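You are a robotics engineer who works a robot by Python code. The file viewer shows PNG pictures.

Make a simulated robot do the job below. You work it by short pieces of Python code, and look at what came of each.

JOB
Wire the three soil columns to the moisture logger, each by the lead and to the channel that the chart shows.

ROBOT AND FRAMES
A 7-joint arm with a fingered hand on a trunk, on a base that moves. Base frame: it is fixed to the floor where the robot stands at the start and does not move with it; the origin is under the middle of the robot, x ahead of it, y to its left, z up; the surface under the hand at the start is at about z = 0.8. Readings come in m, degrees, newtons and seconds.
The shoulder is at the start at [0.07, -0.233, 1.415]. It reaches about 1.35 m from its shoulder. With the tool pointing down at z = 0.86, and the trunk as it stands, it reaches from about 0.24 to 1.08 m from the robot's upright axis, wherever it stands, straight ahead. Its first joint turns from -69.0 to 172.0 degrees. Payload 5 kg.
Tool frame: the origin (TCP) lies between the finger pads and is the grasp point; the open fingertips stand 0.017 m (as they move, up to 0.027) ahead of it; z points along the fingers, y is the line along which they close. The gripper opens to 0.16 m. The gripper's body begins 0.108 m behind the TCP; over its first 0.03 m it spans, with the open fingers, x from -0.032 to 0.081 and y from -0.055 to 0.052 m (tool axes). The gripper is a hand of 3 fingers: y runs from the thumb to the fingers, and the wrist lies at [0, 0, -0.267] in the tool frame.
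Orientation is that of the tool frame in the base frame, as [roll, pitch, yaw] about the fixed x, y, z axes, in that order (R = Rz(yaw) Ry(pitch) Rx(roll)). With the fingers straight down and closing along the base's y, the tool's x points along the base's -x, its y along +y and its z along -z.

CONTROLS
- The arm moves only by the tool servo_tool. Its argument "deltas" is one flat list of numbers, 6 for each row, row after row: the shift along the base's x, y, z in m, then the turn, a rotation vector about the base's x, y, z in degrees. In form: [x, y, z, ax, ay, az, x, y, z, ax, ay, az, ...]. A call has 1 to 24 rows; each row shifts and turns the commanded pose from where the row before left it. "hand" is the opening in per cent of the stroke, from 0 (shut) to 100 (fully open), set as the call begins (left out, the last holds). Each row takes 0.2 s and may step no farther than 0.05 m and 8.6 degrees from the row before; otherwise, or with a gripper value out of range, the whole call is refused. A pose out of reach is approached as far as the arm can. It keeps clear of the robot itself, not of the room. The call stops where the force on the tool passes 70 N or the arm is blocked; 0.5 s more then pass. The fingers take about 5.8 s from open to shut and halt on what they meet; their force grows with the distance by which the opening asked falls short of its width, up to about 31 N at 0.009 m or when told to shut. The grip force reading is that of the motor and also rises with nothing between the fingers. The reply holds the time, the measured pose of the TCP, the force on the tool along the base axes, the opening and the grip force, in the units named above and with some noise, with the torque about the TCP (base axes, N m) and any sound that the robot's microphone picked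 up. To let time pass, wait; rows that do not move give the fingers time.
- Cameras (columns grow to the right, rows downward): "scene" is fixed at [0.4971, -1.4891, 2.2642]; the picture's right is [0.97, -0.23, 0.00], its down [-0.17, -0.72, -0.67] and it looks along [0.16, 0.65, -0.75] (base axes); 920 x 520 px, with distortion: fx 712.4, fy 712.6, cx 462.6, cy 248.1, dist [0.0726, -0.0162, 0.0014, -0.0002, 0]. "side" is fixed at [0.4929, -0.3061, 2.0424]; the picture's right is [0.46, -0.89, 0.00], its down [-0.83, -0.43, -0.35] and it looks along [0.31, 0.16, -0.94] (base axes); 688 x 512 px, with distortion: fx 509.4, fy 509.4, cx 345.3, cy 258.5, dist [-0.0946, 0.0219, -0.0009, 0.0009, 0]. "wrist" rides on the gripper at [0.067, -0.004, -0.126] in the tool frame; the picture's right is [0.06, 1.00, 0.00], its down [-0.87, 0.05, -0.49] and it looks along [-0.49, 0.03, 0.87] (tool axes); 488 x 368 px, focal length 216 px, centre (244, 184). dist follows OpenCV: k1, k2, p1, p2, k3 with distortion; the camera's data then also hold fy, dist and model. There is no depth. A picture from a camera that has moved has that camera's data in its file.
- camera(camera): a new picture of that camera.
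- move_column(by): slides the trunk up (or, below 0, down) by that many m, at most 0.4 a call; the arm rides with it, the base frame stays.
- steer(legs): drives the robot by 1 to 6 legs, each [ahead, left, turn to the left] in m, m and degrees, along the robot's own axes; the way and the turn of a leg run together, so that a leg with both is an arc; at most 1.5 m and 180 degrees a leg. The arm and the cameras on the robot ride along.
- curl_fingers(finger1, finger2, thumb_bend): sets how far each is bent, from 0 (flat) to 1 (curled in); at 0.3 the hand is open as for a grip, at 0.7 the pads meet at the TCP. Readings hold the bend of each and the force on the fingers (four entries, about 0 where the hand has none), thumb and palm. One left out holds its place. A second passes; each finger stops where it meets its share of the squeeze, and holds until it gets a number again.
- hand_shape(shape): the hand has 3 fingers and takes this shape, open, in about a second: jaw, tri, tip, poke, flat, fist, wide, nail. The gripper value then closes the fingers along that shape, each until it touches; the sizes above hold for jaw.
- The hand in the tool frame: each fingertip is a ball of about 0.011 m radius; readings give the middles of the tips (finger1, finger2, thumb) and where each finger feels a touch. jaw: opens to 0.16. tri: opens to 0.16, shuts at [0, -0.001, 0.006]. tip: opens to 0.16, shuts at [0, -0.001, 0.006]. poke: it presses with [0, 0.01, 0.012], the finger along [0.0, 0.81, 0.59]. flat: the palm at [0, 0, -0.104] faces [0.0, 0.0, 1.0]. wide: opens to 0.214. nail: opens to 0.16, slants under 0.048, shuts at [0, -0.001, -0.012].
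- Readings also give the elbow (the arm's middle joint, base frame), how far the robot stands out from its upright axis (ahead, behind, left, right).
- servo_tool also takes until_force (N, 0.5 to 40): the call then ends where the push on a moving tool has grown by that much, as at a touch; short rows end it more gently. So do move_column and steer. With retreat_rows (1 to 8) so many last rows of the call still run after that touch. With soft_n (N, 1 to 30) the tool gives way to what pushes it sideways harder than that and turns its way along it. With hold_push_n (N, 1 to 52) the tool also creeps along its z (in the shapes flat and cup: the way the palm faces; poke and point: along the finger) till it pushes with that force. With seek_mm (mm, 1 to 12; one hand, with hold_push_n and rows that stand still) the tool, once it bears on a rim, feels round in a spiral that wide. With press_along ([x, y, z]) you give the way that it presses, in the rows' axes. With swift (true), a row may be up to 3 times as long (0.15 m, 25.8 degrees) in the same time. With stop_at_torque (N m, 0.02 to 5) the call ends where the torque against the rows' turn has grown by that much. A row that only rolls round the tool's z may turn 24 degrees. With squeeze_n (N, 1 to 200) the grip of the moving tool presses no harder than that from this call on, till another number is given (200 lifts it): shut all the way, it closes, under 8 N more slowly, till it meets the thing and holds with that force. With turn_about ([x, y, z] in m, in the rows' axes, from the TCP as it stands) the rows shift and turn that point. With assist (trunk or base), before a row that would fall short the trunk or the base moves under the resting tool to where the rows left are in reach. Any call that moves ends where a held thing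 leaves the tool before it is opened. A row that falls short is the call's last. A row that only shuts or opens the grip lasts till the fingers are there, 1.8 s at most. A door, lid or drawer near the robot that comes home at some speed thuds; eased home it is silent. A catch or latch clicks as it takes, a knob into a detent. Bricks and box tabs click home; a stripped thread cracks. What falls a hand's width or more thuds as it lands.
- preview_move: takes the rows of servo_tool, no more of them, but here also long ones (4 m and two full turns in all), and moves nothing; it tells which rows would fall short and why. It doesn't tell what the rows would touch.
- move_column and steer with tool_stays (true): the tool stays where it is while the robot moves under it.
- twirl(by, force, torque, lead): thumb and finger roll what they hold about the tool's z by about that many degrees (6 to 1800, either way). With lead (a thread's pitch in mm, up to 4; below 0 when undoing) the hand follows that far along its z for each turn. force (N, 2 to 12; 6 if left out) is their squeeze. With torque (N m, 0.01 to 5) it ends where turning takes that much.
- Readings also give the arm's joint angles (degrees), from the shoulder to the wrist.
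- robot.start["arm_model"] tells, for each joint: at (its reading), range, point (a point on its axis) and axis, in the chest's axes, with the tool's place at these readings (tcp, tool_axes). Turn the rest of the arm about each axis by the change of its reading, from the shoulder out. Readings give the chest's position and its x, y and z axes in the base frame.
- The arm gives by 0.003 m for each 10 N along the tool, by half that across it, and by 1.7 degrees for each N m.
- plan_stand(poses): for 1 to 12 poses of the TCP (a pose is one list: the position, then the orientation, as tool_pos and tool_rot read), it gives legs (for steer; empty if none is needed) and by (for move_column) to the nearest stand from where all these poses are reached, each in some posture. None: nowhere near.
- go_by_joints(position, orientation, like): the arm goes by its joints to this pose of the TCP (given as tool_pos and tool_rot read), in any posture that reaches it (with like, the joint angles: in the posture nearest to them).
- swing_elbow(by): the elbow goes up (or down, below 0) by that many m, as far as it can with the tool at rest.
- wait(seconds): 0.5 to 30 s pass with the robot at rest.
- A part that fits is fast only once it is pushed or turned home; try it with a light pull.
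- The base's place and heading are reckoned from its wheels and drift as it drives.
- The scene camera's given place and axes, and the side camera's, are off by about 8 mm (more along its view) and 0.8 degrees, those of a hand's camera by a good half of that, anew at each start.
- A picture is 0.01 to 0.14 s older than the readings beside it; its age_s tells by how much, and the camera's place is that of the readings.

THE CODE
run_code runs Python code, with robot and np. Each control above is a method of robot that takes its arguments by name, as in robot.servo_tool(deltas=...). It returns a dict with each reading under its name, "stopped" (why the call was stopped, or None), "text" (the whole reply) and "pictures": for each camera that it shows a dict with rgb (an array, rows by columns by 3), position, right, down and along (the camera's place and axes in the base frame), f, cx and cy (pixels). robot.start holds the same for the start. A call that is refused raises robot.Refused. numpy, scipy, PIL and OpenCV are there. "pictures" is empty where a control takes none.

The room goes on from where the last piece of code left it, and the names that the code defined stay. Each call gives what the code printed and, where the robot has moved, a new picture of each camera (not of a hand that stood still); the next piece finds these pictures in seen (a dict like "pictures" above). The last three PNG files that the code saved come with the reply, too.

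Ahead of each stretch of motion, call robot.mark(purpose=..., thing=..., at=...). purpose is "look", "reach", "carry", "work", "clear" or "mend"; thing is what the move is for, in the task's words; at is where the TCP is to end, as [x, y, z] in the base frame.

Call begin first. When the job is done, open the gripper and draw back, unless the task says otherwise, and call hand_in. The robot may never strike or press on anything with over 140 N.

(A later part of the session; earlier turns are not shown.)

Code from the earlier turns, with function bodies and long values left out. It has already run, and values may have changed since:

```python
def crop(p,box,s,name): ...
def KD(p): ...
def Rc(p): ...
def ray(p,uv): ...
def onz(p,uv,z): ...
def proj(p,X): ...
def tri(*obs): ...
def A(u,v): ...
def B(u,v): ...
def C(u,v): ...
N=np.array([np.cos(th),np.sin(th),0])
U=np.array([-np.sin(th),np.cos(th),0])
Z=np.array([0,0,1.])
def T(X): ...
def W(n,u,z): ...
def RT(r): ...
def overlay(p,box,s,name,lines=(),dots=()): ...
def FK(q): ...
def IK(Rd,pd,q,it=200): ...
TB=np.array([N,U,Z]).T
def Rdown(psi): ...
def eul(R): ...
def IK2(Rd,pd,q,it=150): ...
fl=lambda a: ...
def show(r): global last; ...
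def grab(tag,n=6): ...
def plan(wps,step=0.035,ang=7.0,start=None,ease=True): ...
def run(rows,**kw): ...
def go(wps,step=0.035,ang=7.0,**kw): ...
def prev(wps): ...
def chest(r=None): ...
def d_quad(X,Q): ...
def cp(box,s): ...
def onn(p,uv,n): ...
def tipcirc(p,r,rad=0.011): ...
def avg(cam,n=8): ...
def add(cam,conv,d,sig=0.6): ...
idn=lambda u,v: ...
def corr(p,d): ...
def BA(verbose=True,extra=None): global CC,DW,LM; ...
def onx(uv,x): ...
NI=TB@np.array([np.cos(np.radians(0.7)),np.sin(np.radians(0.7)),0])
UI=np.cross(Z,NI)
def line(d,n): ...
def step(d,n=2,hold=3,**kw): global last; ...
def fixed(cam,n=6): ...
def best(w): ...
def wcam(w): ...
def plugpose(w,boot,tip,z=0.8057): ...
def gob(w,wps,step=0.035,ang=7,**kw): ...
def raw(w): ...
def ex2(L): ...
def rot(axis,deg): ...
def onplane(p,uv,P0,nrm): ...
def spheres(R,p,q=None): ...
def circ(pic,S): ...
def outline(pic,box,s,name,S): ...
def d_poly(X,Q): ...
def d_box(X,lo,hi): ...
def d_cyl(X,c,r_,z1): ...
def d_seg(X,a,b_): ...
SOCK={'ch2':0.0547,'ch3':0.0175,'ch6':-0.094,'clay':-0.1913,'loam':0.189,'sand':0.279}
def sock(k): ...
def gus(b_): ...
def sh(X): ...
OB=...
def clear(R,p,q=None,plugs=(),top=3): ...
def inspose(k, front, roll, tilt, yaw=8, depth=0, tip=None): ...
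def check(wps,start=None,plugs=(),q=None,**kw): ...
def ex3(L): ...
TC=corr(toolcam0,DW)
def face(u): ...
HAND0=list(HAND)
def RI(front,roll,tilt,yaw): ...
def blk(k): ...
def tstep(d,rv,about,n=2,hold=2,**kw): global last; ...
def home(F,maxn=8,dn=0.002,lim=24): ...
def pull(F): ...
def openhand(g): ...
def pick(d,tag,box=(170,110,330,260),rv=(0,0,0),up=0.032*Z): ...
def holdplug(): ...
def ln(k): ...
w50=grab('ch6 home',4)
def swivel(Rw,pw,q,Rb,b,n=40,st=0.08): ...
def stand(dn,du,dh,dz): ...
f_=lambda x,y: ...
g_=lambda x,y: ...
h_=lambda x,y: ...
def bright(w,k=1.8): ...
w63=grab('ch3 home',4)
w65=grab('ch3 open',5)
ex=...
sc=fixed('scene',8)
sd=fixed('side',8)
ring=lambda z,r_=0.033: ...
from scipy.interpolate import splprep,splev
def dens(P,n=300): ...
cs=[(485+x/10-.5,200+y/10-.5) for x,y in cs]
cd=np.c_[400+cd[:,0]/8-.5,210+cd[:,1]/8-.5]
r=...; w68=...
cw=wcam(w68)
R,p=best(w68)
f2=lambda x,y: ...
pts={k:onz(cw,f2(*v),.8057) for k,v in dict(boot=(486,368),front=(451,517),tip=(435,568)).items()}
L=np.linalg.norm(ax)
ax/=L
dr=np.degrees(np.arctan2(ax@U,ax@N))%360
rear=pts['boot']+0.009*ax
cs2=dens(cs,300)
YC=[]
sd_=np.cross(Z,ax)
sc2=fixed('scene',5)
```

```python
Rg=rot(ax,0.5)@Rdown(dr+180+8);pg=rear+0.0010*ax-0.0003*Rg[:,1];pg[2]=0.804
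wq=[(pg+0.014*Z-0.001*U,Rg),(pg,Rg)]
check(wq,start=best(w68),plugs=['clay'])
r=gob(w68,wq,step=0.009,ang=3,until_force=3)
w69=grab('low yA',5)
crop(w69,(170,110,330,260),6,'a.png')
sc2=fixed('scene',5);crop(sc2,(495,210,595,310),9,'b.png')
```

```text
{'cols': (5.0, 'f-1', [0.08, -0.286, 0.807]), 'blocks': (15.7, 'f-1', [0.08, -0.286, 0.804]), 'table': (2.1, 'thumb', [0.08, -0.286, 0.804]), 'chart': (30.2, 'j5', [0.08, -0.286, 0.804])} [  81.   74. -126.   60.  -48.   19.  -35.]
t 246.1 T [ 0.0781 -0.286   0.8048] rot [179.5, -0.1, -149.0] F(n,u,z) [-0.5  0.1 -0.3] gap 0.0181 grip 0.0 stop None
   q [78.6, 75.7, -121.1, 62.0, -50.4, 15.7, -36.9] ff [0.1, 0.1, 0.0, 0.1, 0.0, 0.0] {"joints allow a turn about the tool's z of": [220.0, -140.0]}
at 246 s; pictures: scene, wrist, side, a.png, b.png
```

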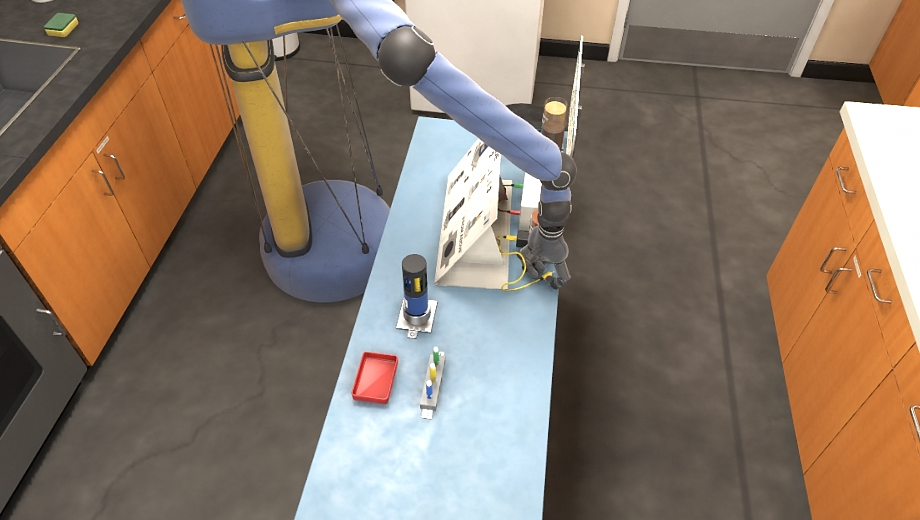

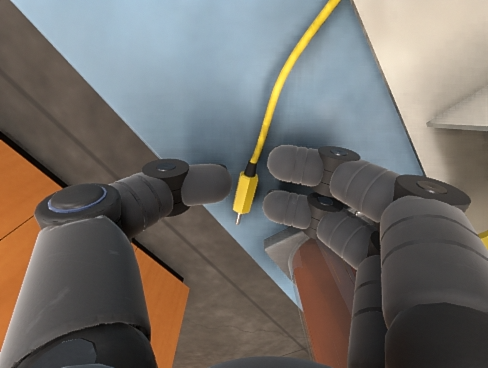

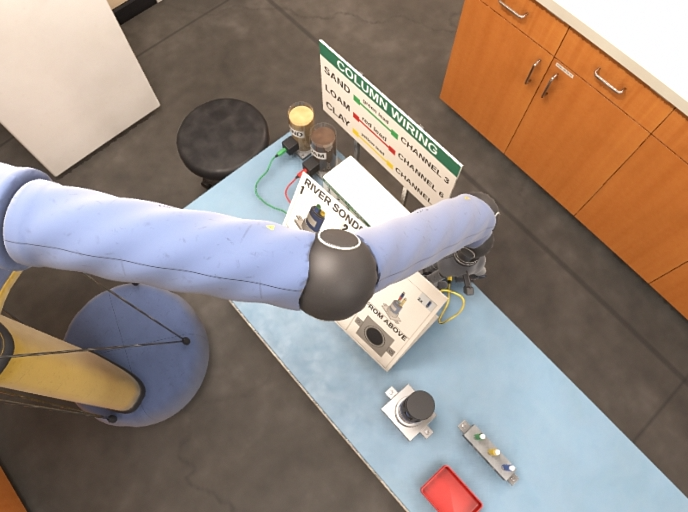

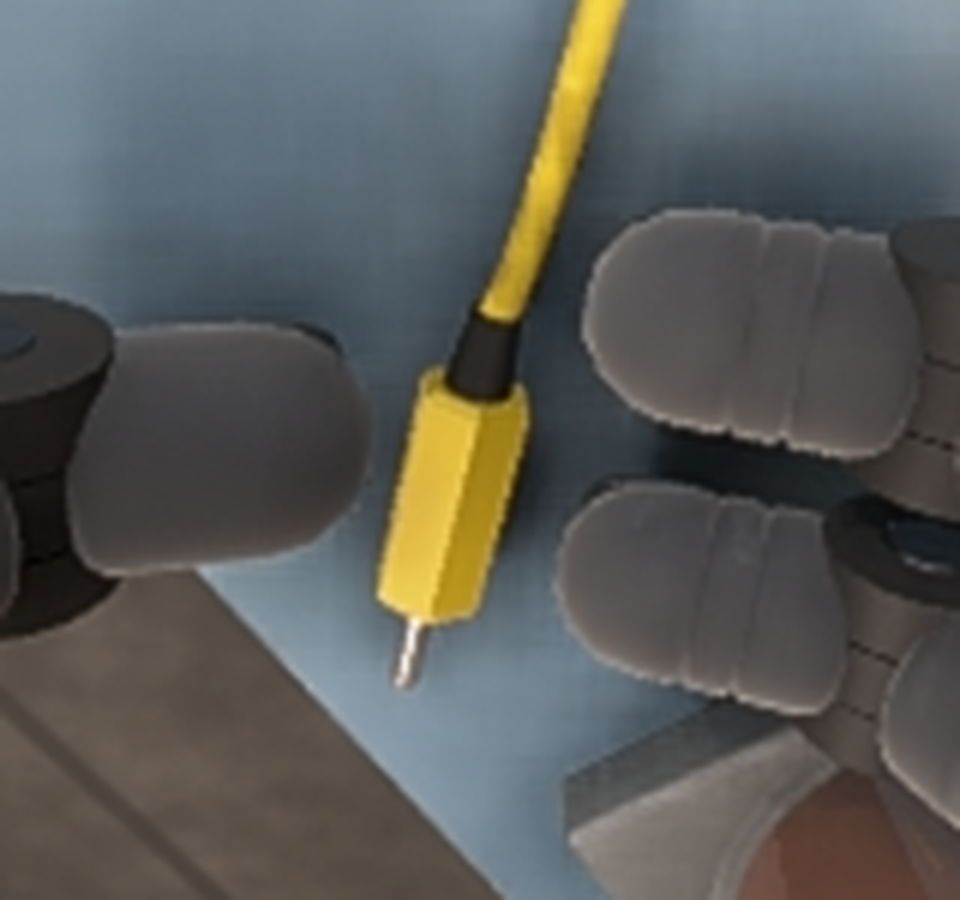

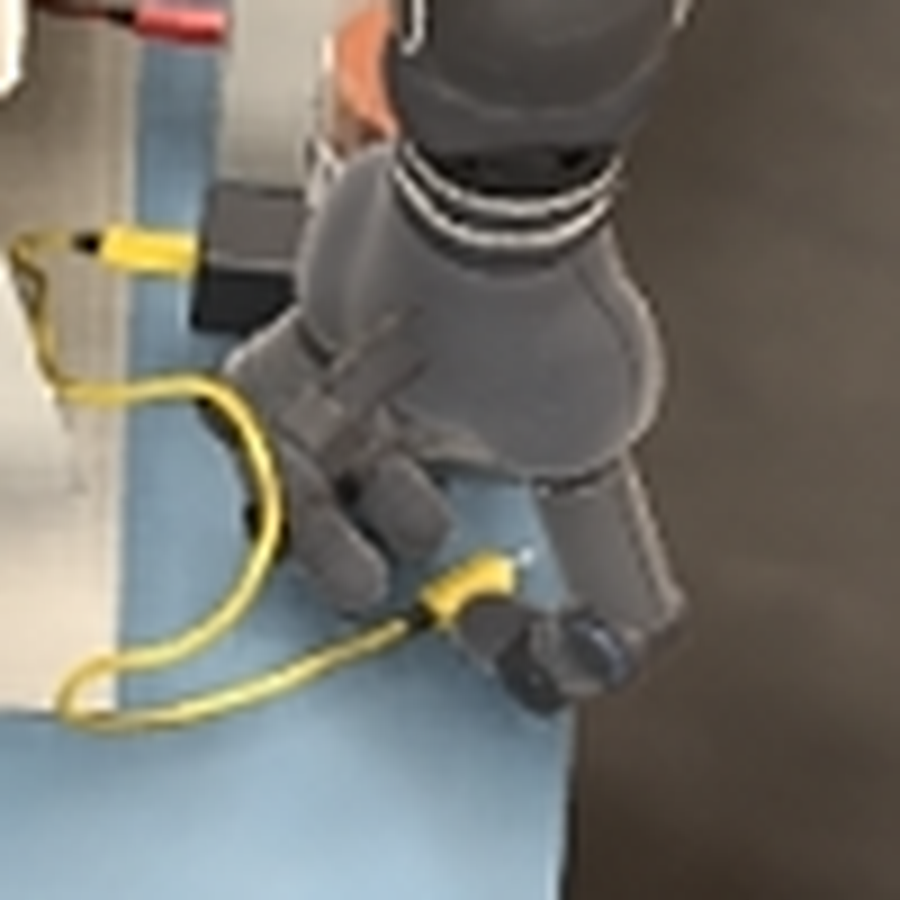

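```python
cw=wcam(w69);f_=lambda x,y:(170+x/6-.5,110+y/6-.5);R,p=best(w69)
pts={k:onz(cw,f_(*v),.8057) for k,v in dict(boot=(498,315),rear=(476,388),front=(427,604),tip=(402,689)).items()}
for k,v in pts.items(): print(k,T(v),R.T@(v-p))
rear=(pts['boot']+0.009*ax+pts['rear']+pts['front']-0.0285*ax)/3
d=rear+0.0011*ax-0.0003*R[:,1]-p;d[2]=-0.0012;print(TB.T@d,T(p))
wa,wb=pick(d,'yA',up=0.032*Z-0.002*U)
```

```text
boot [ 0.0714 -0.2923  0.8057] [0.0093 0.0016 0.0003]
rear [ 0.078  -0.2864  0.8057] [ 0.0006 -0.0001  0.0003]
front [ 0.0984 -0.2655  0.8057] [-0.0283 -0.0036  0.0002]
tip [ 0.1081 -0.2565  0.8057] [-0.0414 -0.0059  0.0002]
[ 0.0006  0.0005 -0.0012] [ 0.0783 -0.2859  0.806 ]
t 247.9 T [ 0.0793 -0.284   0.7981] rot [179.5, -0.1, -149.0] F(n,u,z) [0.9 0.  0.1] gap 0.0187 grip 0.2 stop stopped in row 5: the force on the tool changed by as much as was asked; the commanded pose now lies on the row's line, as far along as the tool got
   q [77.7, 75.3, -121.0, 61.6, -49.7, 15.9, -36.6] ff [0.2, 0.2, 0.1, 0.0, 0.9, 0.0] {'touch': [None, None, [-0.0005, -0.0225, -0.0004]], "joints allow a turn about the tool's z of": [220.0, -140.0], 'stopped in row 5': "the force on the tool changed by as much as was asked; the commanded pose now lies on the row's line, as far along as the tool got"}
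[None, None, [-0.0005, -0.0225, -0.0004]]
t 250.5 T [ 0.0791 -0.2838  0.7979] rot [179.5, -0.1, -149.1] F(n,u,z) [-0.7 -1.   3. ] gap 0.0039 grip 5.2 stop None
   q [77.6, 75.2, -120.9, 61.5, -49.6, 16.0, -36.6] ff [2.0, 3.1, 0.0, 0.0, 5.0, 0.0] {'mean force': [-0.4, -0.02, 2.5], 'touch': [[0.0127, 0.002, -0.0059], [-0.0165, 0.0048, -0.0078], [0.001, -0.0084, -0.0077]], "joints allow a turn about the tool's z of": [220.0, -140.0]}
[[0.0155, 0.0076, -0.0123], [-0.0148, 0.0134, -0.0116], [0.0003, -0.0169, -0.0141]]
t 251.7 T [ 0.0787 -0.2875  0.8308] rot [179.6, -0.2, -148.9] F(n,u,z) [ 0.2 -0.2  0.2] gap 0.0022 grip 4.6 stop None
   q [80.8, 77.3, -119.9, 63.4, -53.6, 14.3, -38.3] ff [0.7, 1.8, 0.0, 0.0, 4.2, 0.0] {'touch': [[0.0118, 0.0001, -0.0057], [-0.0179, 0.0045, -0.0054], [0.0004, -0.0061, -0.006]], "joints allow a turn about the tool's z of": [220.0, -140.0]}
[[0.015, 0.0075, -0.0107], [-0.0153, 0.0122, -0.0115], [0.0001, -0.0166, -0.014]]
at 252 s; pictures: scene, wrist, side, a.png, b.png
```

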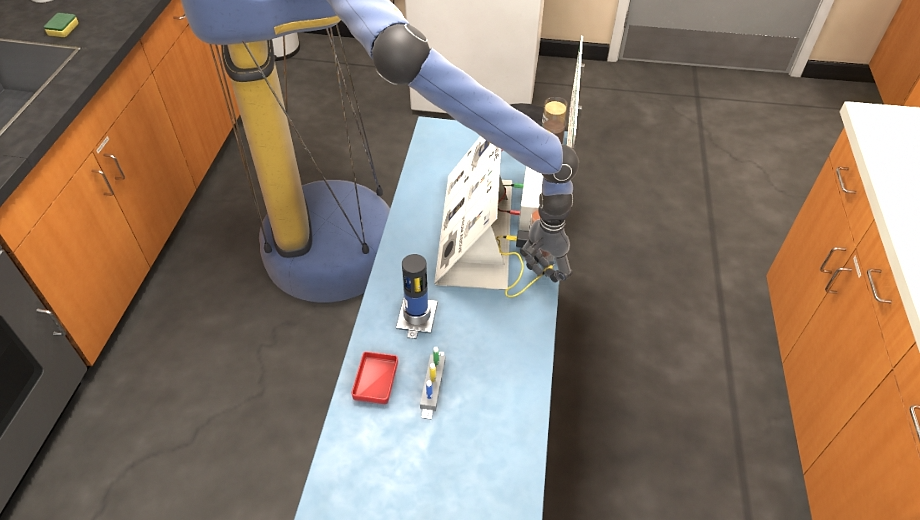

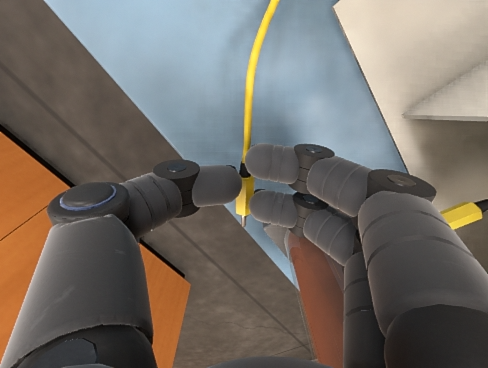

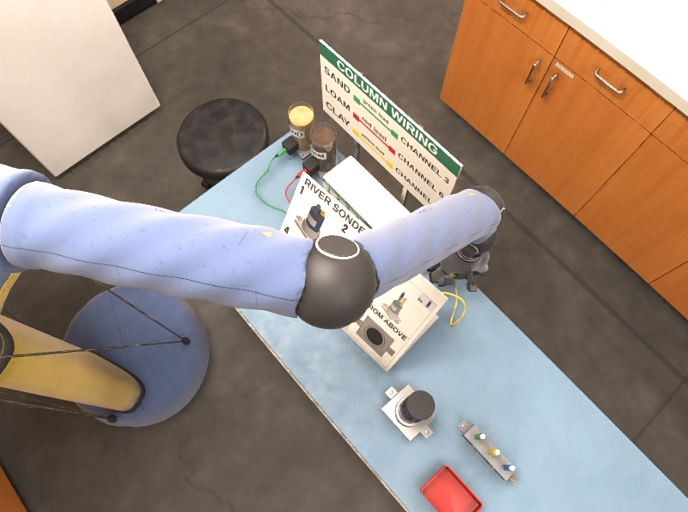

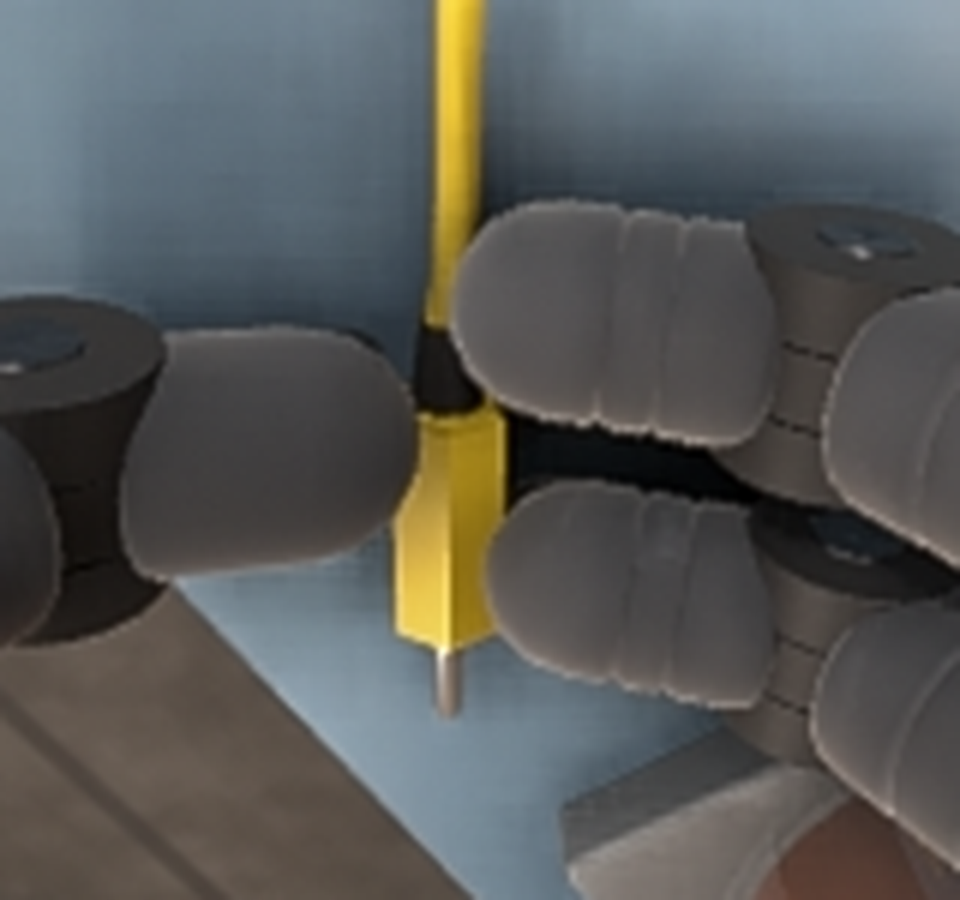

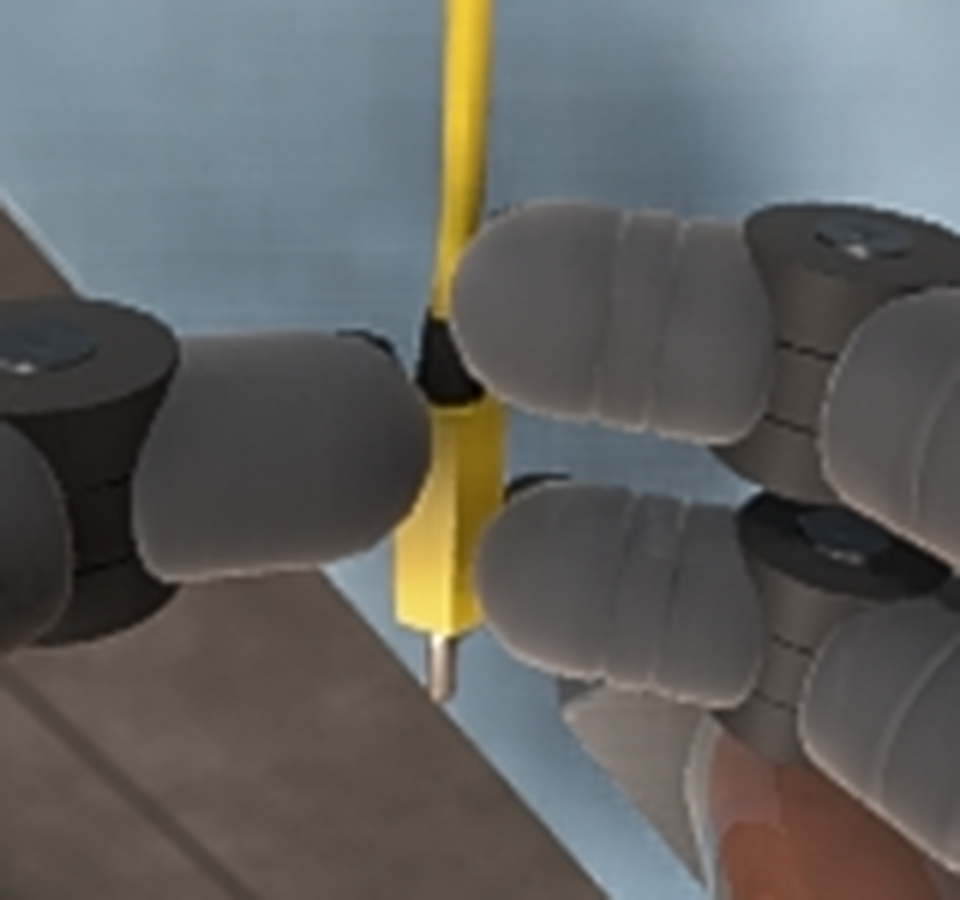

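```python
w70=wb
tipT=onz(TC,f_(440,704),-.004);rT=onz(TC,f_(449,392),-.004);bootT=onz(TC,f_(447,315),-.004);print(tipT,rT,bootT)
yawp=np.degrees(np.arctan2(rT[1]-tipT[1],rT[0]-tipT[0]));print(yawp);HAND=holdplug()
R2,p2=inspose('ch2',0,28,2,0,-.004,tipT)
wq=[(W(0.080,-0.308,0.89),Rdown(229)),(W(0.058,-0.298,0.965),Rdown(213)),(W(0.020,-0.20,0.988),Rdown(193)),(W(0.008,-0.05,0.985),Rdown(184))]
check(wq,start=best(w70),plugs=['clay']);check(wq[1:],start=wq[0][::-1],plugs=['clay'])
robot.mark(purpose='carry',thing='yellow lead plug to channel 2',at=fl(p2))
r=gob(w70,wq,step=0.024,ang=6,squeeze_n=7.5)
w71=grab('slot yA',5)
crop(w71,(170,110,330,260),6,'a.png')
sc2=fixed('scene',5);crop(sc2,(470,140,590,300),6,'b.png')
```

```text
[-0.04   -0.0012 -0.004 ] [ 0.0021 -0.0031 -0.004 ] [ 0.0108 -0.0039 -0.004 ]
-2.525069550712557
{'cols': (7.3, 'f-1', [0.079, -0.287, 0.83]), 'table': (26.1, 'plug', [0.079, -0.287, 0.83]), 'blocks': (28.3, 'f-1', [0.079, -0.287, 0.83]), 'chart': (32.4, 'j5', [0.079, -0.287, 0.83])} [  95.   84. -111.  100.  -73.   -2.   35.]
{'cols': (22.7, 'f-1', [0.076, -0.308, 0.908]), 'chart': (35.2, 'box', [0.021, -0.208, 0.988])} [  95.   84. -111.  100.  -73.   -2.   35.]
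t 256.4 T [ 0.0105 -0.0496  0.985 ] rot [-179.8, 0.2, 162.3] F(n,u,z) [-1.1 -0.2  0.2] gap 0.0014 grip 7.1 stop None
   q [87.8, 84.0, -103.4, 100.9, -74.6, -3.8, 35.5] ff [1.6, 2.8, 0.0, 0.0, 7.2, 0.0] {'touch': [[0.0112, 0.0006, -0.0061], [-0.0191, 0.004, -0.0045], [0.0008, -0.0066, -0.0061]], "joints allow a turn about the tool's z of": [130.0, -200.0]}
at 256 s; pictures: scene, wrist, side, a.png, b.png
```

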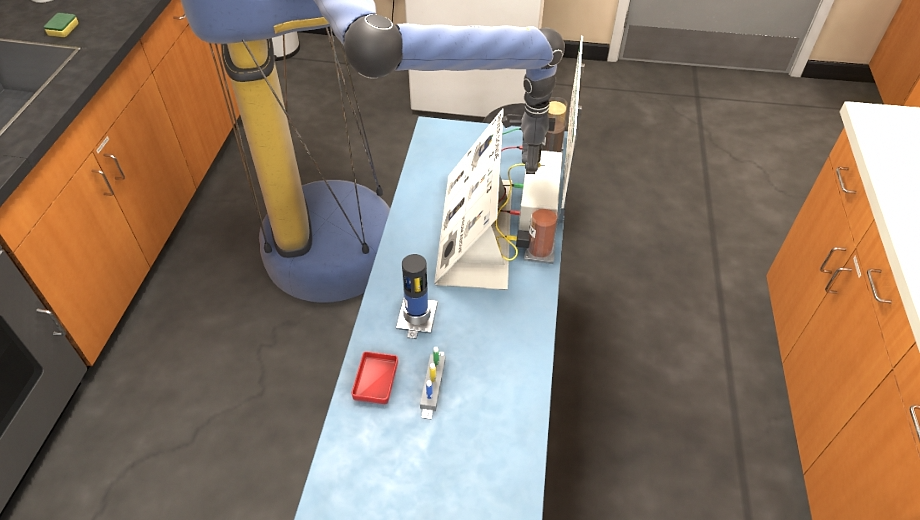

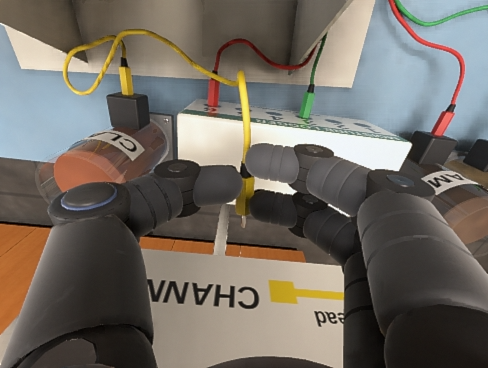

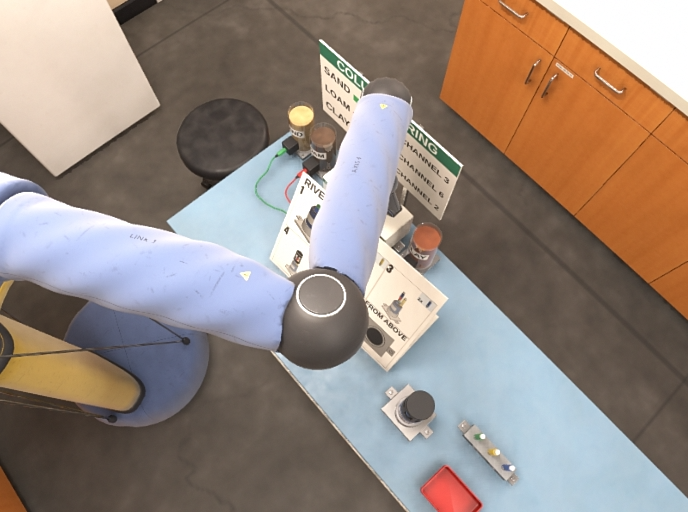

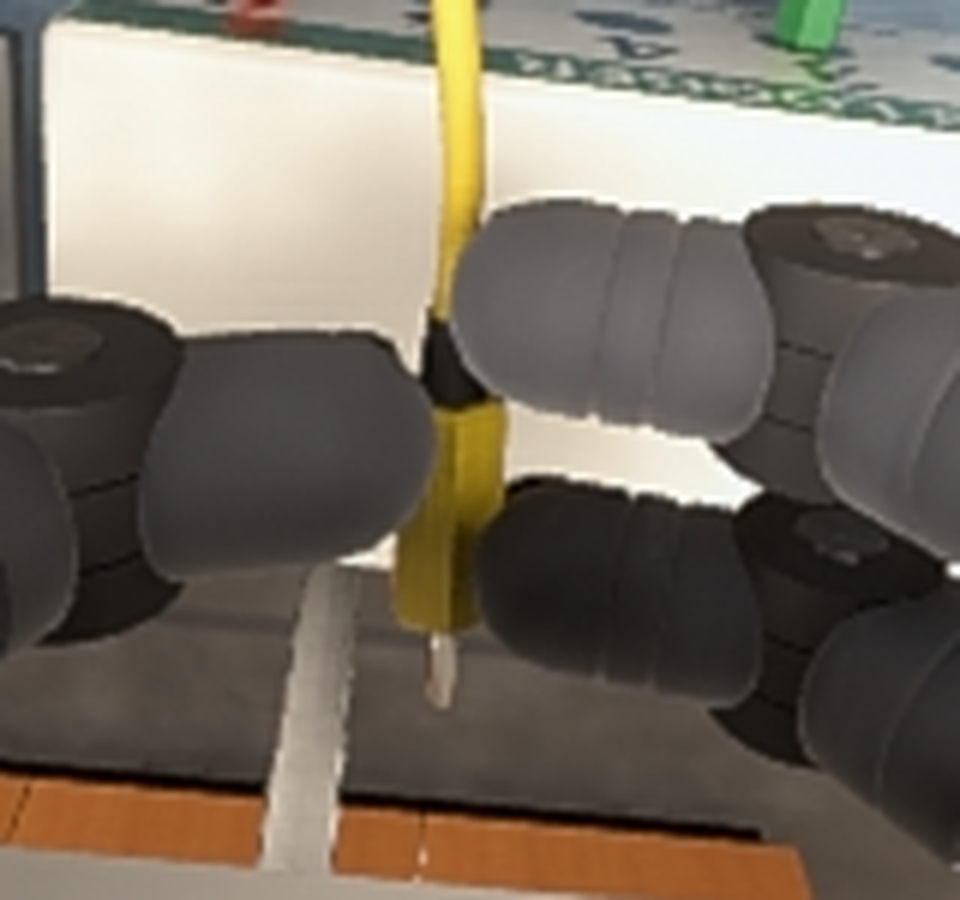

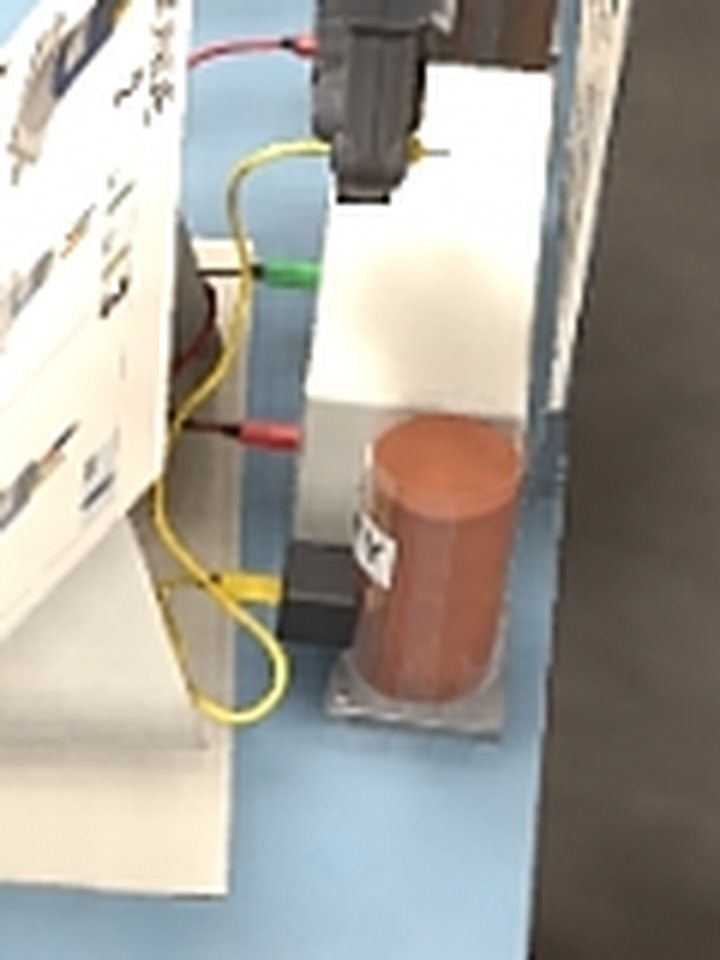

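```python
tipT=onz(TC,f_(441,710),-.004);print(tipT)
ft=np.array(last['fingertips']);print(ft)
HAND=HAND0
for roll in(24,28,33):
  for yaw in(-2,0,2,4,6):
    for tilt in(0,-2):
        R_,p_=inspose('ch2',0,roll,tilt,yaw,0.0133,tipT)
        S=spheres(R_,p_);X=T(np.array([s[0] for s in S]));dd=OB['logger'](X)-np.array([s[1] for s in S]);i=dd.argmin()
        R1,p1=inspose('ch2',0,roll,tilt,yaw,-0.004,tipT)
        print(roll,yaw,tilt,clear(R_,p_,None,['ch3','loam'],3),(R_.T@(S[i][0]-p_)).round(3),'| pre',clear(R1,p1,None,['ch3'],2))
print('green home',clear(*best(w63),None,[],2),'red home',clear(*best(w50),None,[],2))
HAND=holdplug()
```

```text
[-0.0409 -0.0011 -0.004 ]
[[ 0.015   0.0075 -0.0107]
 [-0.0143  0.0106 -0.0119]
 [ 0.0004 -0.0157 -0.0137]]
24 -2 0 [(-1.6, 'logger', 'f-1'), (9.4, 'plug ch3', 'thumb'), (24.8, 'table', 'f+1')] [-0.015  0.05  -0.04 ] | pre [(14.5, 'plug ch3', 'thumb'), (15.7, 'logger', 'f-1')]
24 -2 -2 [(-1.2, 'logger', 'f-1'), (8.2, 'plug ch3', 'thumb'), (22.9, 'table', 'f+1')] [-0.015  0.036 -0.019] | pre [(13.9, 'plug ch3', 'thumb'), (16.1, 'logger', 'f-1')]
24 0 0 [(0.2, 'logger', 'f-1'), (9.1, 'plug ch3', 'thumb'), (25.6, 'table', 'f+1')] [-0.015  0.036 -0.019] | pre [(13.7, 'plug ch3', 'thumb'), (17.5, 'logger', 'f-1')]
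24 0 -2 [(0.1, 'logger', 'f-1'), (7.9, 'plug ch3', 'thumb'), (23.7, 'table', 'f+1')] [-0.015  0.036 -0.019] | pre [(13.2, 'plug ch3', 'thumb'), (17.4, 'logger', 'f-1')]
24 2 0 [(1.4, 'logger', 'f-1'), (8.8, 'plug ch3', 'thumb'), (26.0, 'table', 'f-1')] [-0.015  0.036 -0.019] | pre [(13.0, 'plug ch3', 'thumb'), (16.0, 'poster', 'cam')]
24 2 -2 [(1.4, 'logger', 'f-1'), (7.7, 'plug ch3', 'thumb'), (24.4, 'table', 'f+1')] [-0.015  0.036 -0.019] | pre [(12.4, 'plug ch3', 'thumb'), (15.3, 'poster', 'cam')]
24 4 0 [(2.2, 'logger', 'f-1'), (8.4, 'plug ch3', 'thumb'), (23.5, 'poster', 'cam')] [-0.015  0.011 -0.011] | pre [(12.2, 'plug ch3', 'thumb'), (12.7, 'poster', 'cam')]
24 4 -2 [(2.3, 'logger', 'f-1'), (7.3, 'plug ch3', 'thumb'), (22.2, 'poster', 'cam')] [-0.015  0.011 -0.011] | pre [(11.7, 'plug ch3', 'thumb'), (11.9, 'poster', 'cam')]
24 6 0 [(2.5, 'logger', 'f-1'), (8.0, 'plug ch3', 'thumb'), (21.2, 'poster', 'cam')] [-0.015  0.011 -0.011] | pre [(9.7, 'poster', 'cam'), (11.5, 'plug ch3', 'thumb')]
24 6 -2 [(2.6, 'logger', 'f-1'), (7.0, 'plug ch3', 'thumb'), (19.8, 'poster', 'cam')] [-0.015  0.011 -0.011] | pre [(8.7, 'poster', 'cam'), (10.9, 'plug ch3', 'thumb')]
28 -2 0 [(-1.6, 'logger', 'f-1'), (11.4, 'plug ch3', 'thumb'), (21.9, 'table', 'f+1')] [-0.015  0.05  -0.04 ] | pre [(15.7, 'logger', 'f-1'), (16.2, 'plug ch3', 'thumb')]
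28 -2 -2 [(-1.4, 'logger', 'f-1'), (10.3, 'plug ch3', 'thumb'), (20.0, 'table', 'f+1')] [-0.015  0.05  -0.04 ] | pre [(15.7, 'plug ch3', 'thumb'), (15.9, 'logger', 'f-1')]
28 0 0 [(0.2, 'logger', 'f-1'), (11.1, 'plug ch3', 'thumb'), (22.8, 'table', 'f+1')] [-0.015  0.036 -0.019] | pre [(15.5, 'plug ch3', 'thumb'), (17.5, 'logger', 'f-1')]
28 0 -2 [(0.0, 'logger', 'f-1'), (10.0, 'plug ch3', 'thumb'), (20.9, 'table', 'f+1')] [-0.015  0.036 -0.019] | pre [(15.0, 'plug ch3', 'thumb'), (17.3, 'logger', 'f-1')]
28 2 0 [(1.4, 'logger', 'f-1'), (10.7, 'plug ch3', 'thumb'), (23.3, 'table', 'f-1')] [-0.015  0.036 -0.019] | pre [(14.7, 'plug ch3', 'thumb'), (18.7, 'logger', 'f-1')]
28 2 -2 [(1.3, 'logger', 'f-1'), (9.7, 'plug ch3', 'thumb'), (21.8, 'table', 'f+1')] [-0.015  0.036 -0.019] | pre [(14.2, 'plug ch3', 'thumb'), (18.6, 'logger', 'f-1')]
28 4 0 [(2.2, 'logger', 'f-1'), (10.4, 'plug ch3', 'thumb'), (23.7, 'table', 'f-1')] [-0.015  0.011 -0.012] | pre [(14.0, 'plug ch3', 'thumb'), (19.5, 'logger', 'f-1')]
28 4 -2 [(2.2, 'logger', 'f-1'), (9.3, 'plug ch3', 'thumb'), (22.7, 'table', 'f+1')] [-0.015  0.011 -0.012] | pre [(13.4, 'plug ch3', 'thumb'), (19.5, 'logger', 'f-1')]
28 6 0 [(2.5, 'logger', 'f-1'), (10.1, 'plug ch3', 'thumb'), (24.2, 'table', 'f-1')] [-0.015  0.011 -0.011] | pre [(13.4, 'plug ch3', 'thumb'), (17.6, 'poster', 'cam')]
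28 6 -2 [(2.6, 'logger', 'f-1'), (9.1, 'plug ch3', 'thumb'), (23.2, 'table', 'f-1')] [-0.015  0.011 -0.011] | pre [(12.8, 'plug ch3', 'thumb'), (16.8, 'poster', 'cam')]
33 -2 0 [(-1.6, 'logger', 'f-1'), (13.7, 'plug ch3', 'thumb'), (18.3, 'table', 'f+1')] [-0.015  0.05  -0.04 ] | pre [(15.7, 'logger', 'f-1'), (18.1, 'plug ch3', 'thumb')]
33 -2 -2 [(-1.5, 'logger', 'f-1'), (12.8, 'plug ch3', 'thumb'), (16.4, 'table', 'f+1')] [-0.015  0.05  -0.04 ] | pre [(15.8, 'logger', 'f-1'), (16.4, 'table', 'f+1')]
33 0 0 [(0.2, 'logger', 'f-1'), (13.3, 'plug ch3', 'thumb'), (19.4, 'table', 'f+1')] [-0.015  0.036 -0.019] | pre [(17.5, 'logger', 'f-1'), (17.5, 'plug ch3', 'thumb')]
33 0 -2 [(-0.1, 'logger', 'f-1'), (12.4, 'plug ch3', 'thumb'), (17.4, 'table', 'f+1')] [-0.015  0.036 -0.019] | pre [(17.0, 'plug ch3', 'thumb'), (17.2, 'logger', 'f-1')]
33 2 0 [(1.4, 'logger', 'f-1'), (13.0, 'plug ch3', 'thumb'), (19.9, 'table', 'f-1')] [-0.015  0.036 -0.019] | pre [(16.8, 'plug ch3', 'thumb'), (18.7, 'logger', 'f-1')]
33 2 -2 [(1.2, 'logger', 'f-1'), (12.0, 'plug ch3', 'thumb'), (18.5, 'table', 'f+1')] [-0.015  0.036 -0.019] | pre [(16.3, 'plug ch3', 'thumb'), (18.5, 'logger', 'f-1')]
33 4 0 [(2.2, 'logger', 'f-1'), (12.7, 'plug ch3', 'thumb'), (20.4, 'table', 'f-1')] [-0.015  0.011 -0.011] | pre [(16.2, 'plug ch3', 'thumb'), (19.5, 'logger', 'f-1')]
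33 4 -2 [(2.2, 'logger', 'f-1'), (11.8, 'plug ch3', 'thumb'), (19.4, 'table', 'f-1')] [-0.015  0.011 -0.012] | pre [(15.6, 'plug ch3', 'thumb'), (19.4, 'table', 'f-1')]
33 6 0 [(2.5, 'logger', 'f-1'), (12.4, 'plug ch3', 'thumb'), (21.0, 'table', 'f-1')] [-0.015  0.011 -0.011] | pre [(15.6, 'plug ch3', 'thumb'), (19.8, 'logger', 'f-1')]
33 6 -2 [(2.6, 'logger', 'f-1'), (11.5, 'plug ch3', 'thumb'), (19.9, 'table', 'f-1')] [-0.015  0.011 -0.012] | pre [(15.1, 'plug ch3', 'thumb'), (19.9, 'logger', 'f-1')]
green home [(3.5, 'logger', 'f-1'), (19.6, 'table', 'f-1')] red home [(0.5, 'logger', 'f+1'), (17.8, 'poster', 'neck')]
at 256 s; pictures: none, as the robot has not moved
```

```python
R2,p2=inspose('ch2',0,28,0.5,1.5,-.004,tipT);p2=p2+0.0017*UI;print(T(p2))
wq=[(W(0.004,0.015,0.977),RI(0,7,0,1)),(W(-0.018,0.055,0.95),RI(0,23,1,0)),(W(-0.050,0.064,0.922),RI(0,30,1.5,0)),(W(-0.058,0.064,0.885),RI(0,30,1,0.5)),(p2+0.014*Z+0.005*UI-0.003*NI,R2)]
check(wq[:2],start=best(w71),plugs=['ch3','loam'])
check(wq[:3],start=best(w71),plugs=['ch3','loam'])
check(wq[:4],start=best(w71),plugs=['ch3','loam'])
check(wq,start=best(w71),plugs=['ch3','loam']);prev(wq+[(p2,R2)])
```

```text
[-0.051   0.0527  0.8383]
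{'poster': (10.7, 'cam', [-0.011, 0.046, 0.958])} [  85.   64. -109.  104.  -90.  -17.   65.]
{'poster': (11.2, 'cam', [-0.011, 0.048, 0.958]), 'logger': (24.8, 'f-1', [-0.047, 0.064, 0.925])} [  83.   59. -112.  105.  -94.  -20.   74.]
{'poster': (10.7, 'cam', [-0.014, 0.052, 0.955]), 'logger': (10.7, 'pin', [-0.058, 0.064, 0.889]), 'gusL': (38.0, 'thumb', [-0.058, 0.064, 0.885])} [  80.   58. -113.  104.  -91.  -22.   74.]
{'poster': (10.5, 'cam', [-0.013, 0.05, 0.956]), 'logger': (7.0, 'pin', [-0.054, 0.058, 0.852]), 'gusL': (28.0, 'thumb', [-0.054, 0.058, 0.852]), 'plug ch3': (29.9, 'thumb', [-0.054, 0.058, 0.852]), 'table': (37.4, 'f-1', [-0.054, 0.058, 0.852])} [  78.   59. -113.  102.  -86.  -23.   70.]
every row is in reach
fingertips at the last pose, as now bent (base frame): [[0.981, 0.031, 0.845], [1.01, 0.025, 0.844], [0.989, 0.007, 0.858]]
at 256 s; pictures: scene, wrist, side
```

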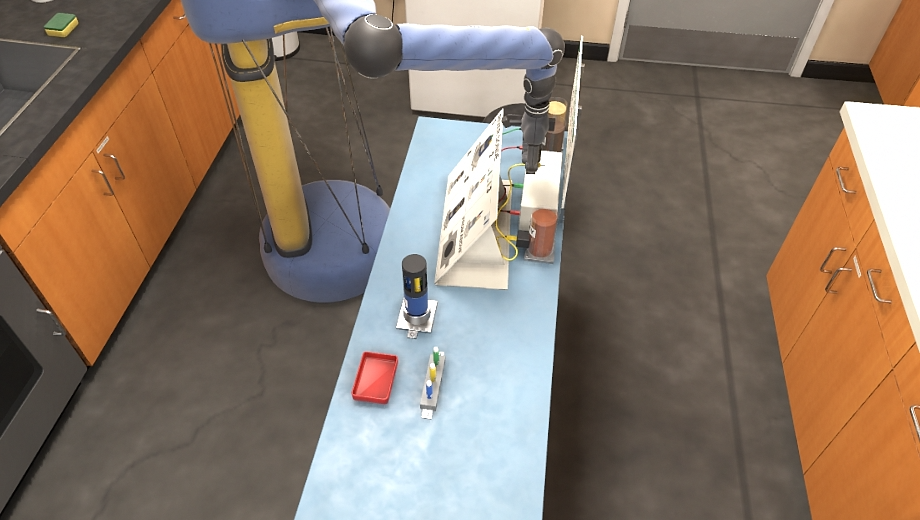

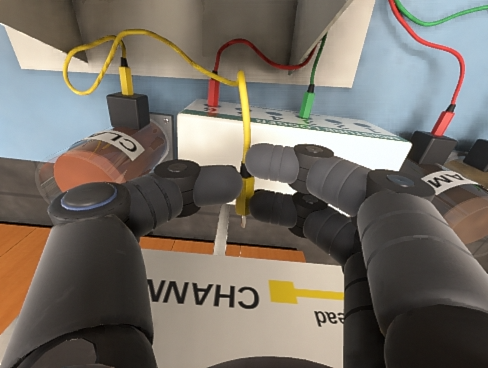

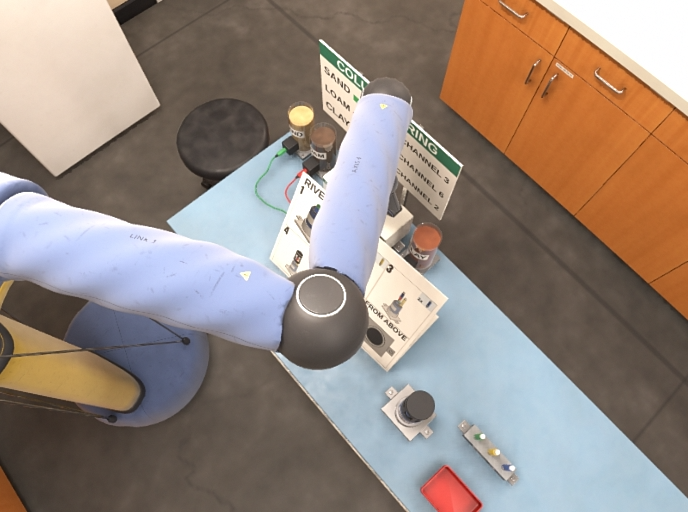

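```python
wq=[(W(0.009,0.015,0.982),RI(0,8,0,1)),(W(-0.010,0.057,0.96),RI(0,23,1,0)),(W(-0.048,0.066,0.926),RI(0,29,1.5,0)),(W(-0.059,0.064,0.89),RI(0,29,1,0.5))]
check(wq,start=best(w71),plugs=['ch3','loam'])
r=gob(w71,wq,step=0.016,ang=3)
w72=grab('above ch2',6);cw=wcam(w72)
overlay(bright(cw,1.3),(130,130,330,300),6,'a.png',dots=[(sock(k),(0,255,255)) for k in SOCK])
sc2=fixed('scene',5);crop(sc2,(470,110,590,280),6,'b.png')
```

```text
{'poster': (17.8, 'palm', [-0.054, 0.066, 0.913]), 'logger': (11.4, 'pin', [-0.059, 0.065, 0.894]), 'gusL': (37.7, 'thumb', [-0.059, 0.064, 0.89])} [  80.   59. -112.  105.  -90.  -22.   73.]
t 260.1 T [-0.0596  0.0621  0.8903] rot [-151.2, -1.5, 159.7] F(n,u,z) [ 0.7 -0.5 -0.3] gap 0.0011 grip 7.1 stop None
   q [94.8, 54.3, -133.9, 107.2, -79.5, -15.6, 76.3] ff [1.5, 3.0, 0.0, 0.0, 7.5, 0.0] {'touch': [[0.0108, 0.0004, -0.0057], [-0.0194, 0.0038, -0.0056], [0.0015, -0.0069, -0.0066]], "joints allow a turn about the tool's z of": [90.0, -250.0]}
at 260 s; pictures: scene, wrist, side, a.png, b.png
```

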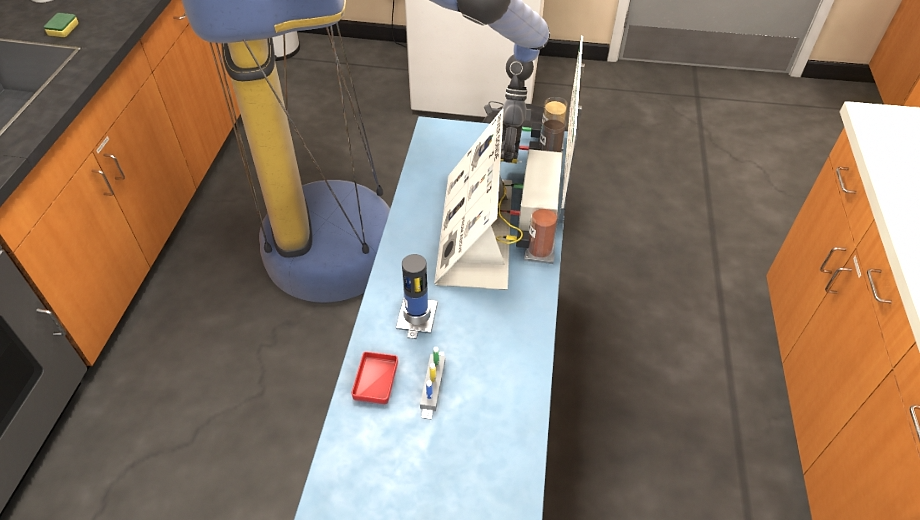

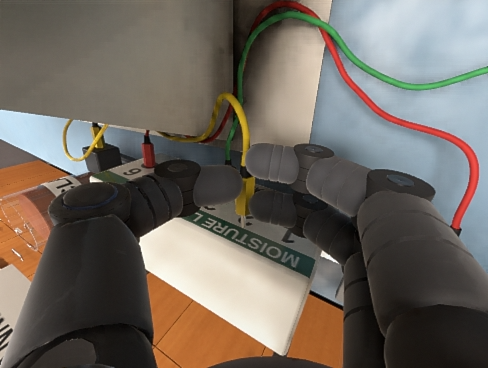

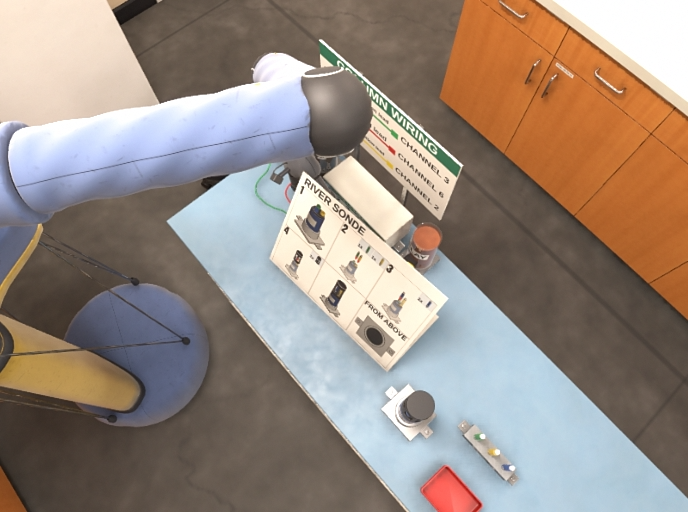

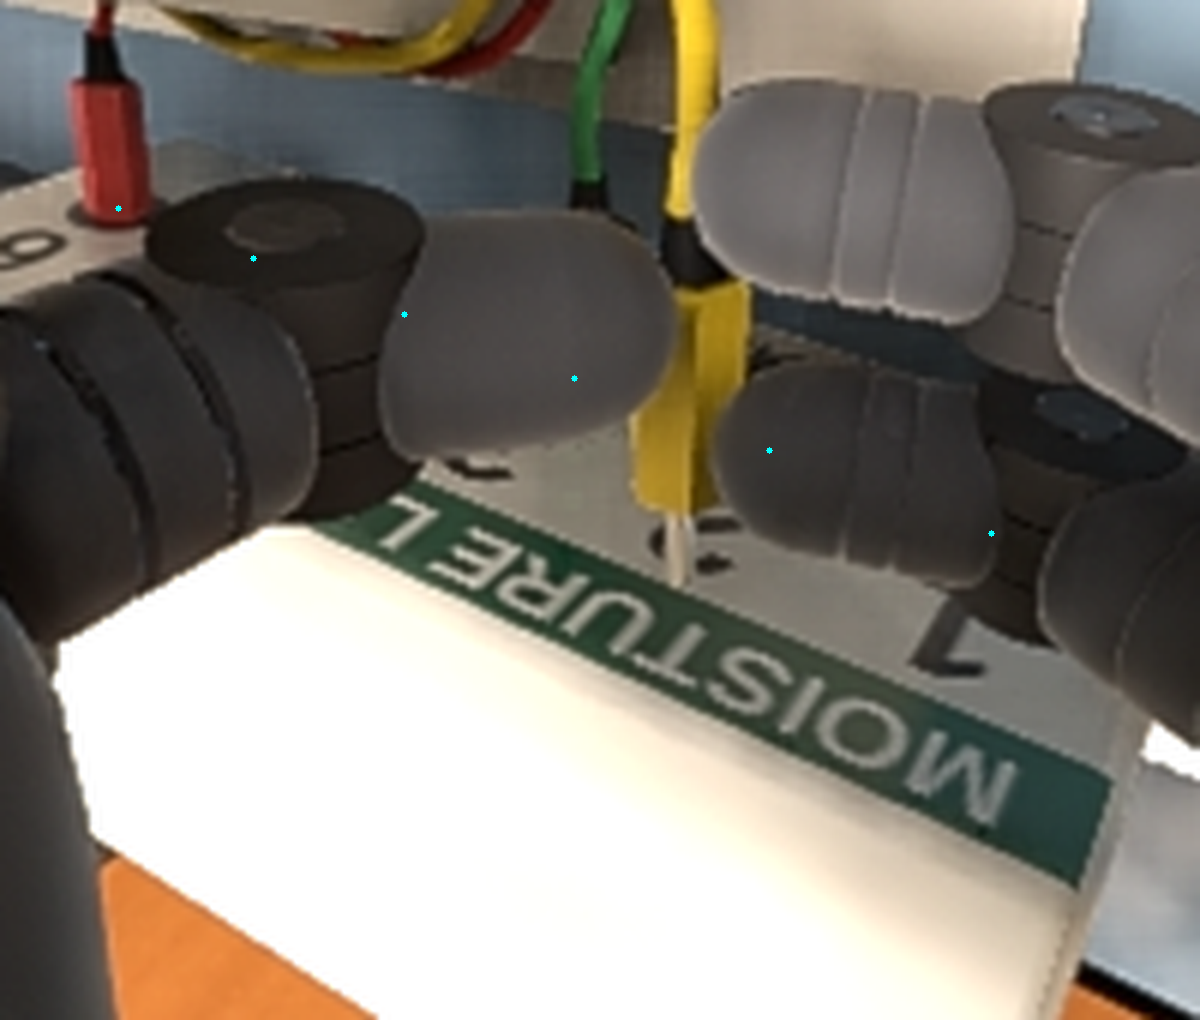

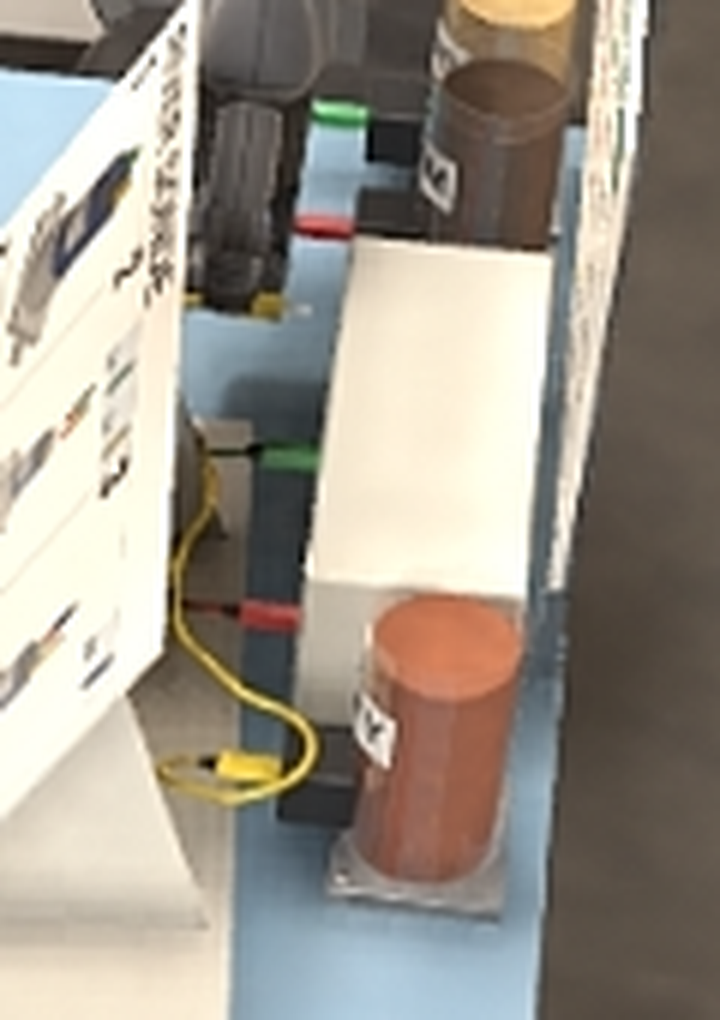

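```python
R2,p2=inspose('ch2',0,28,0.5,1.5,-.0032,tipT);p2=p2+0.0019*UI-0.0004*Z
wq=[(p2+0.016*Z+0.004*UI-0.003*NI,R2),(p2,R2)]
check(wq,start=best(w72),plugs=['ch3','loam'])
r=gob(w72,wq,step=0.008,ang=3,until_force=4)
w73=grab('ch2 pre',8)
cw=wcam(w73);R,p=best(w73);print(T(p+R@tipT),T(sock('ch2')))
gap=(sock('ch2')-p-R@tipT)@NI
overlay(bright(cw),(200,190,290,270),12,'b.png',lines=[([p+R@tipT,p+R@tipT+gap*NI],(0,255,0))],dots=[(sock('ch2'),(0,255,255))])
sc=fixed('scene',6);overlay(sc,(485,130,545,210),10,'a.png',dots=[(sock('ch3'),(0,255,255)),(sock('ch2'),(0,255,255)),(p+R@tipT,(255,0,255))])
```

```text
{'logger': (3.2, 'pin', [-0.05, 0.053, 0.838]), 'poster': (20.9, 'palm', [-0.06, 0.062, 0.89]), 'gusL': (23.3, 'thumb', [-0.05, 0.053, 0.838]), 'plug ch3': (15.6, 'thumb', [-0.05, 0.053, 0.838]), 'table': (23.0, 'f-1', [-0.05, 0.053, 0.838]), 'blocks': (39.6, 'f-1', [-0.051, 0.054, 0.841])} [  90.   54. -134.  102.  -73.  -17.   71.]
t 262.9 T [-0.0509  0.0544  0.8377] rot [-151.7, -1.2, 160.2] F(n,u,z) [ 0.3 -0.2  0.6] gap 0.0011 grip 7.1 stop None
   q [90.5, 53.2, -134.6, 102.5, -74.3, -17.5, 73.2] ff [1.6, 3.0, 0.0, 0.0, 7.4, 0.1] {'touch': [[0.0114, 0.0002, -0.0059], [-0.0186, 0.004, -0.0053], [0.0008, -0.0064, -0.006]], "joints allow a turn about the tool's z of": [100.0, -240.0]}
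[-0.0101  0.0569  0.8407] [-0.0061  0.0534  0.8415]
at 263 s; pictures: scene, wrist, side, b.png, a.png
```

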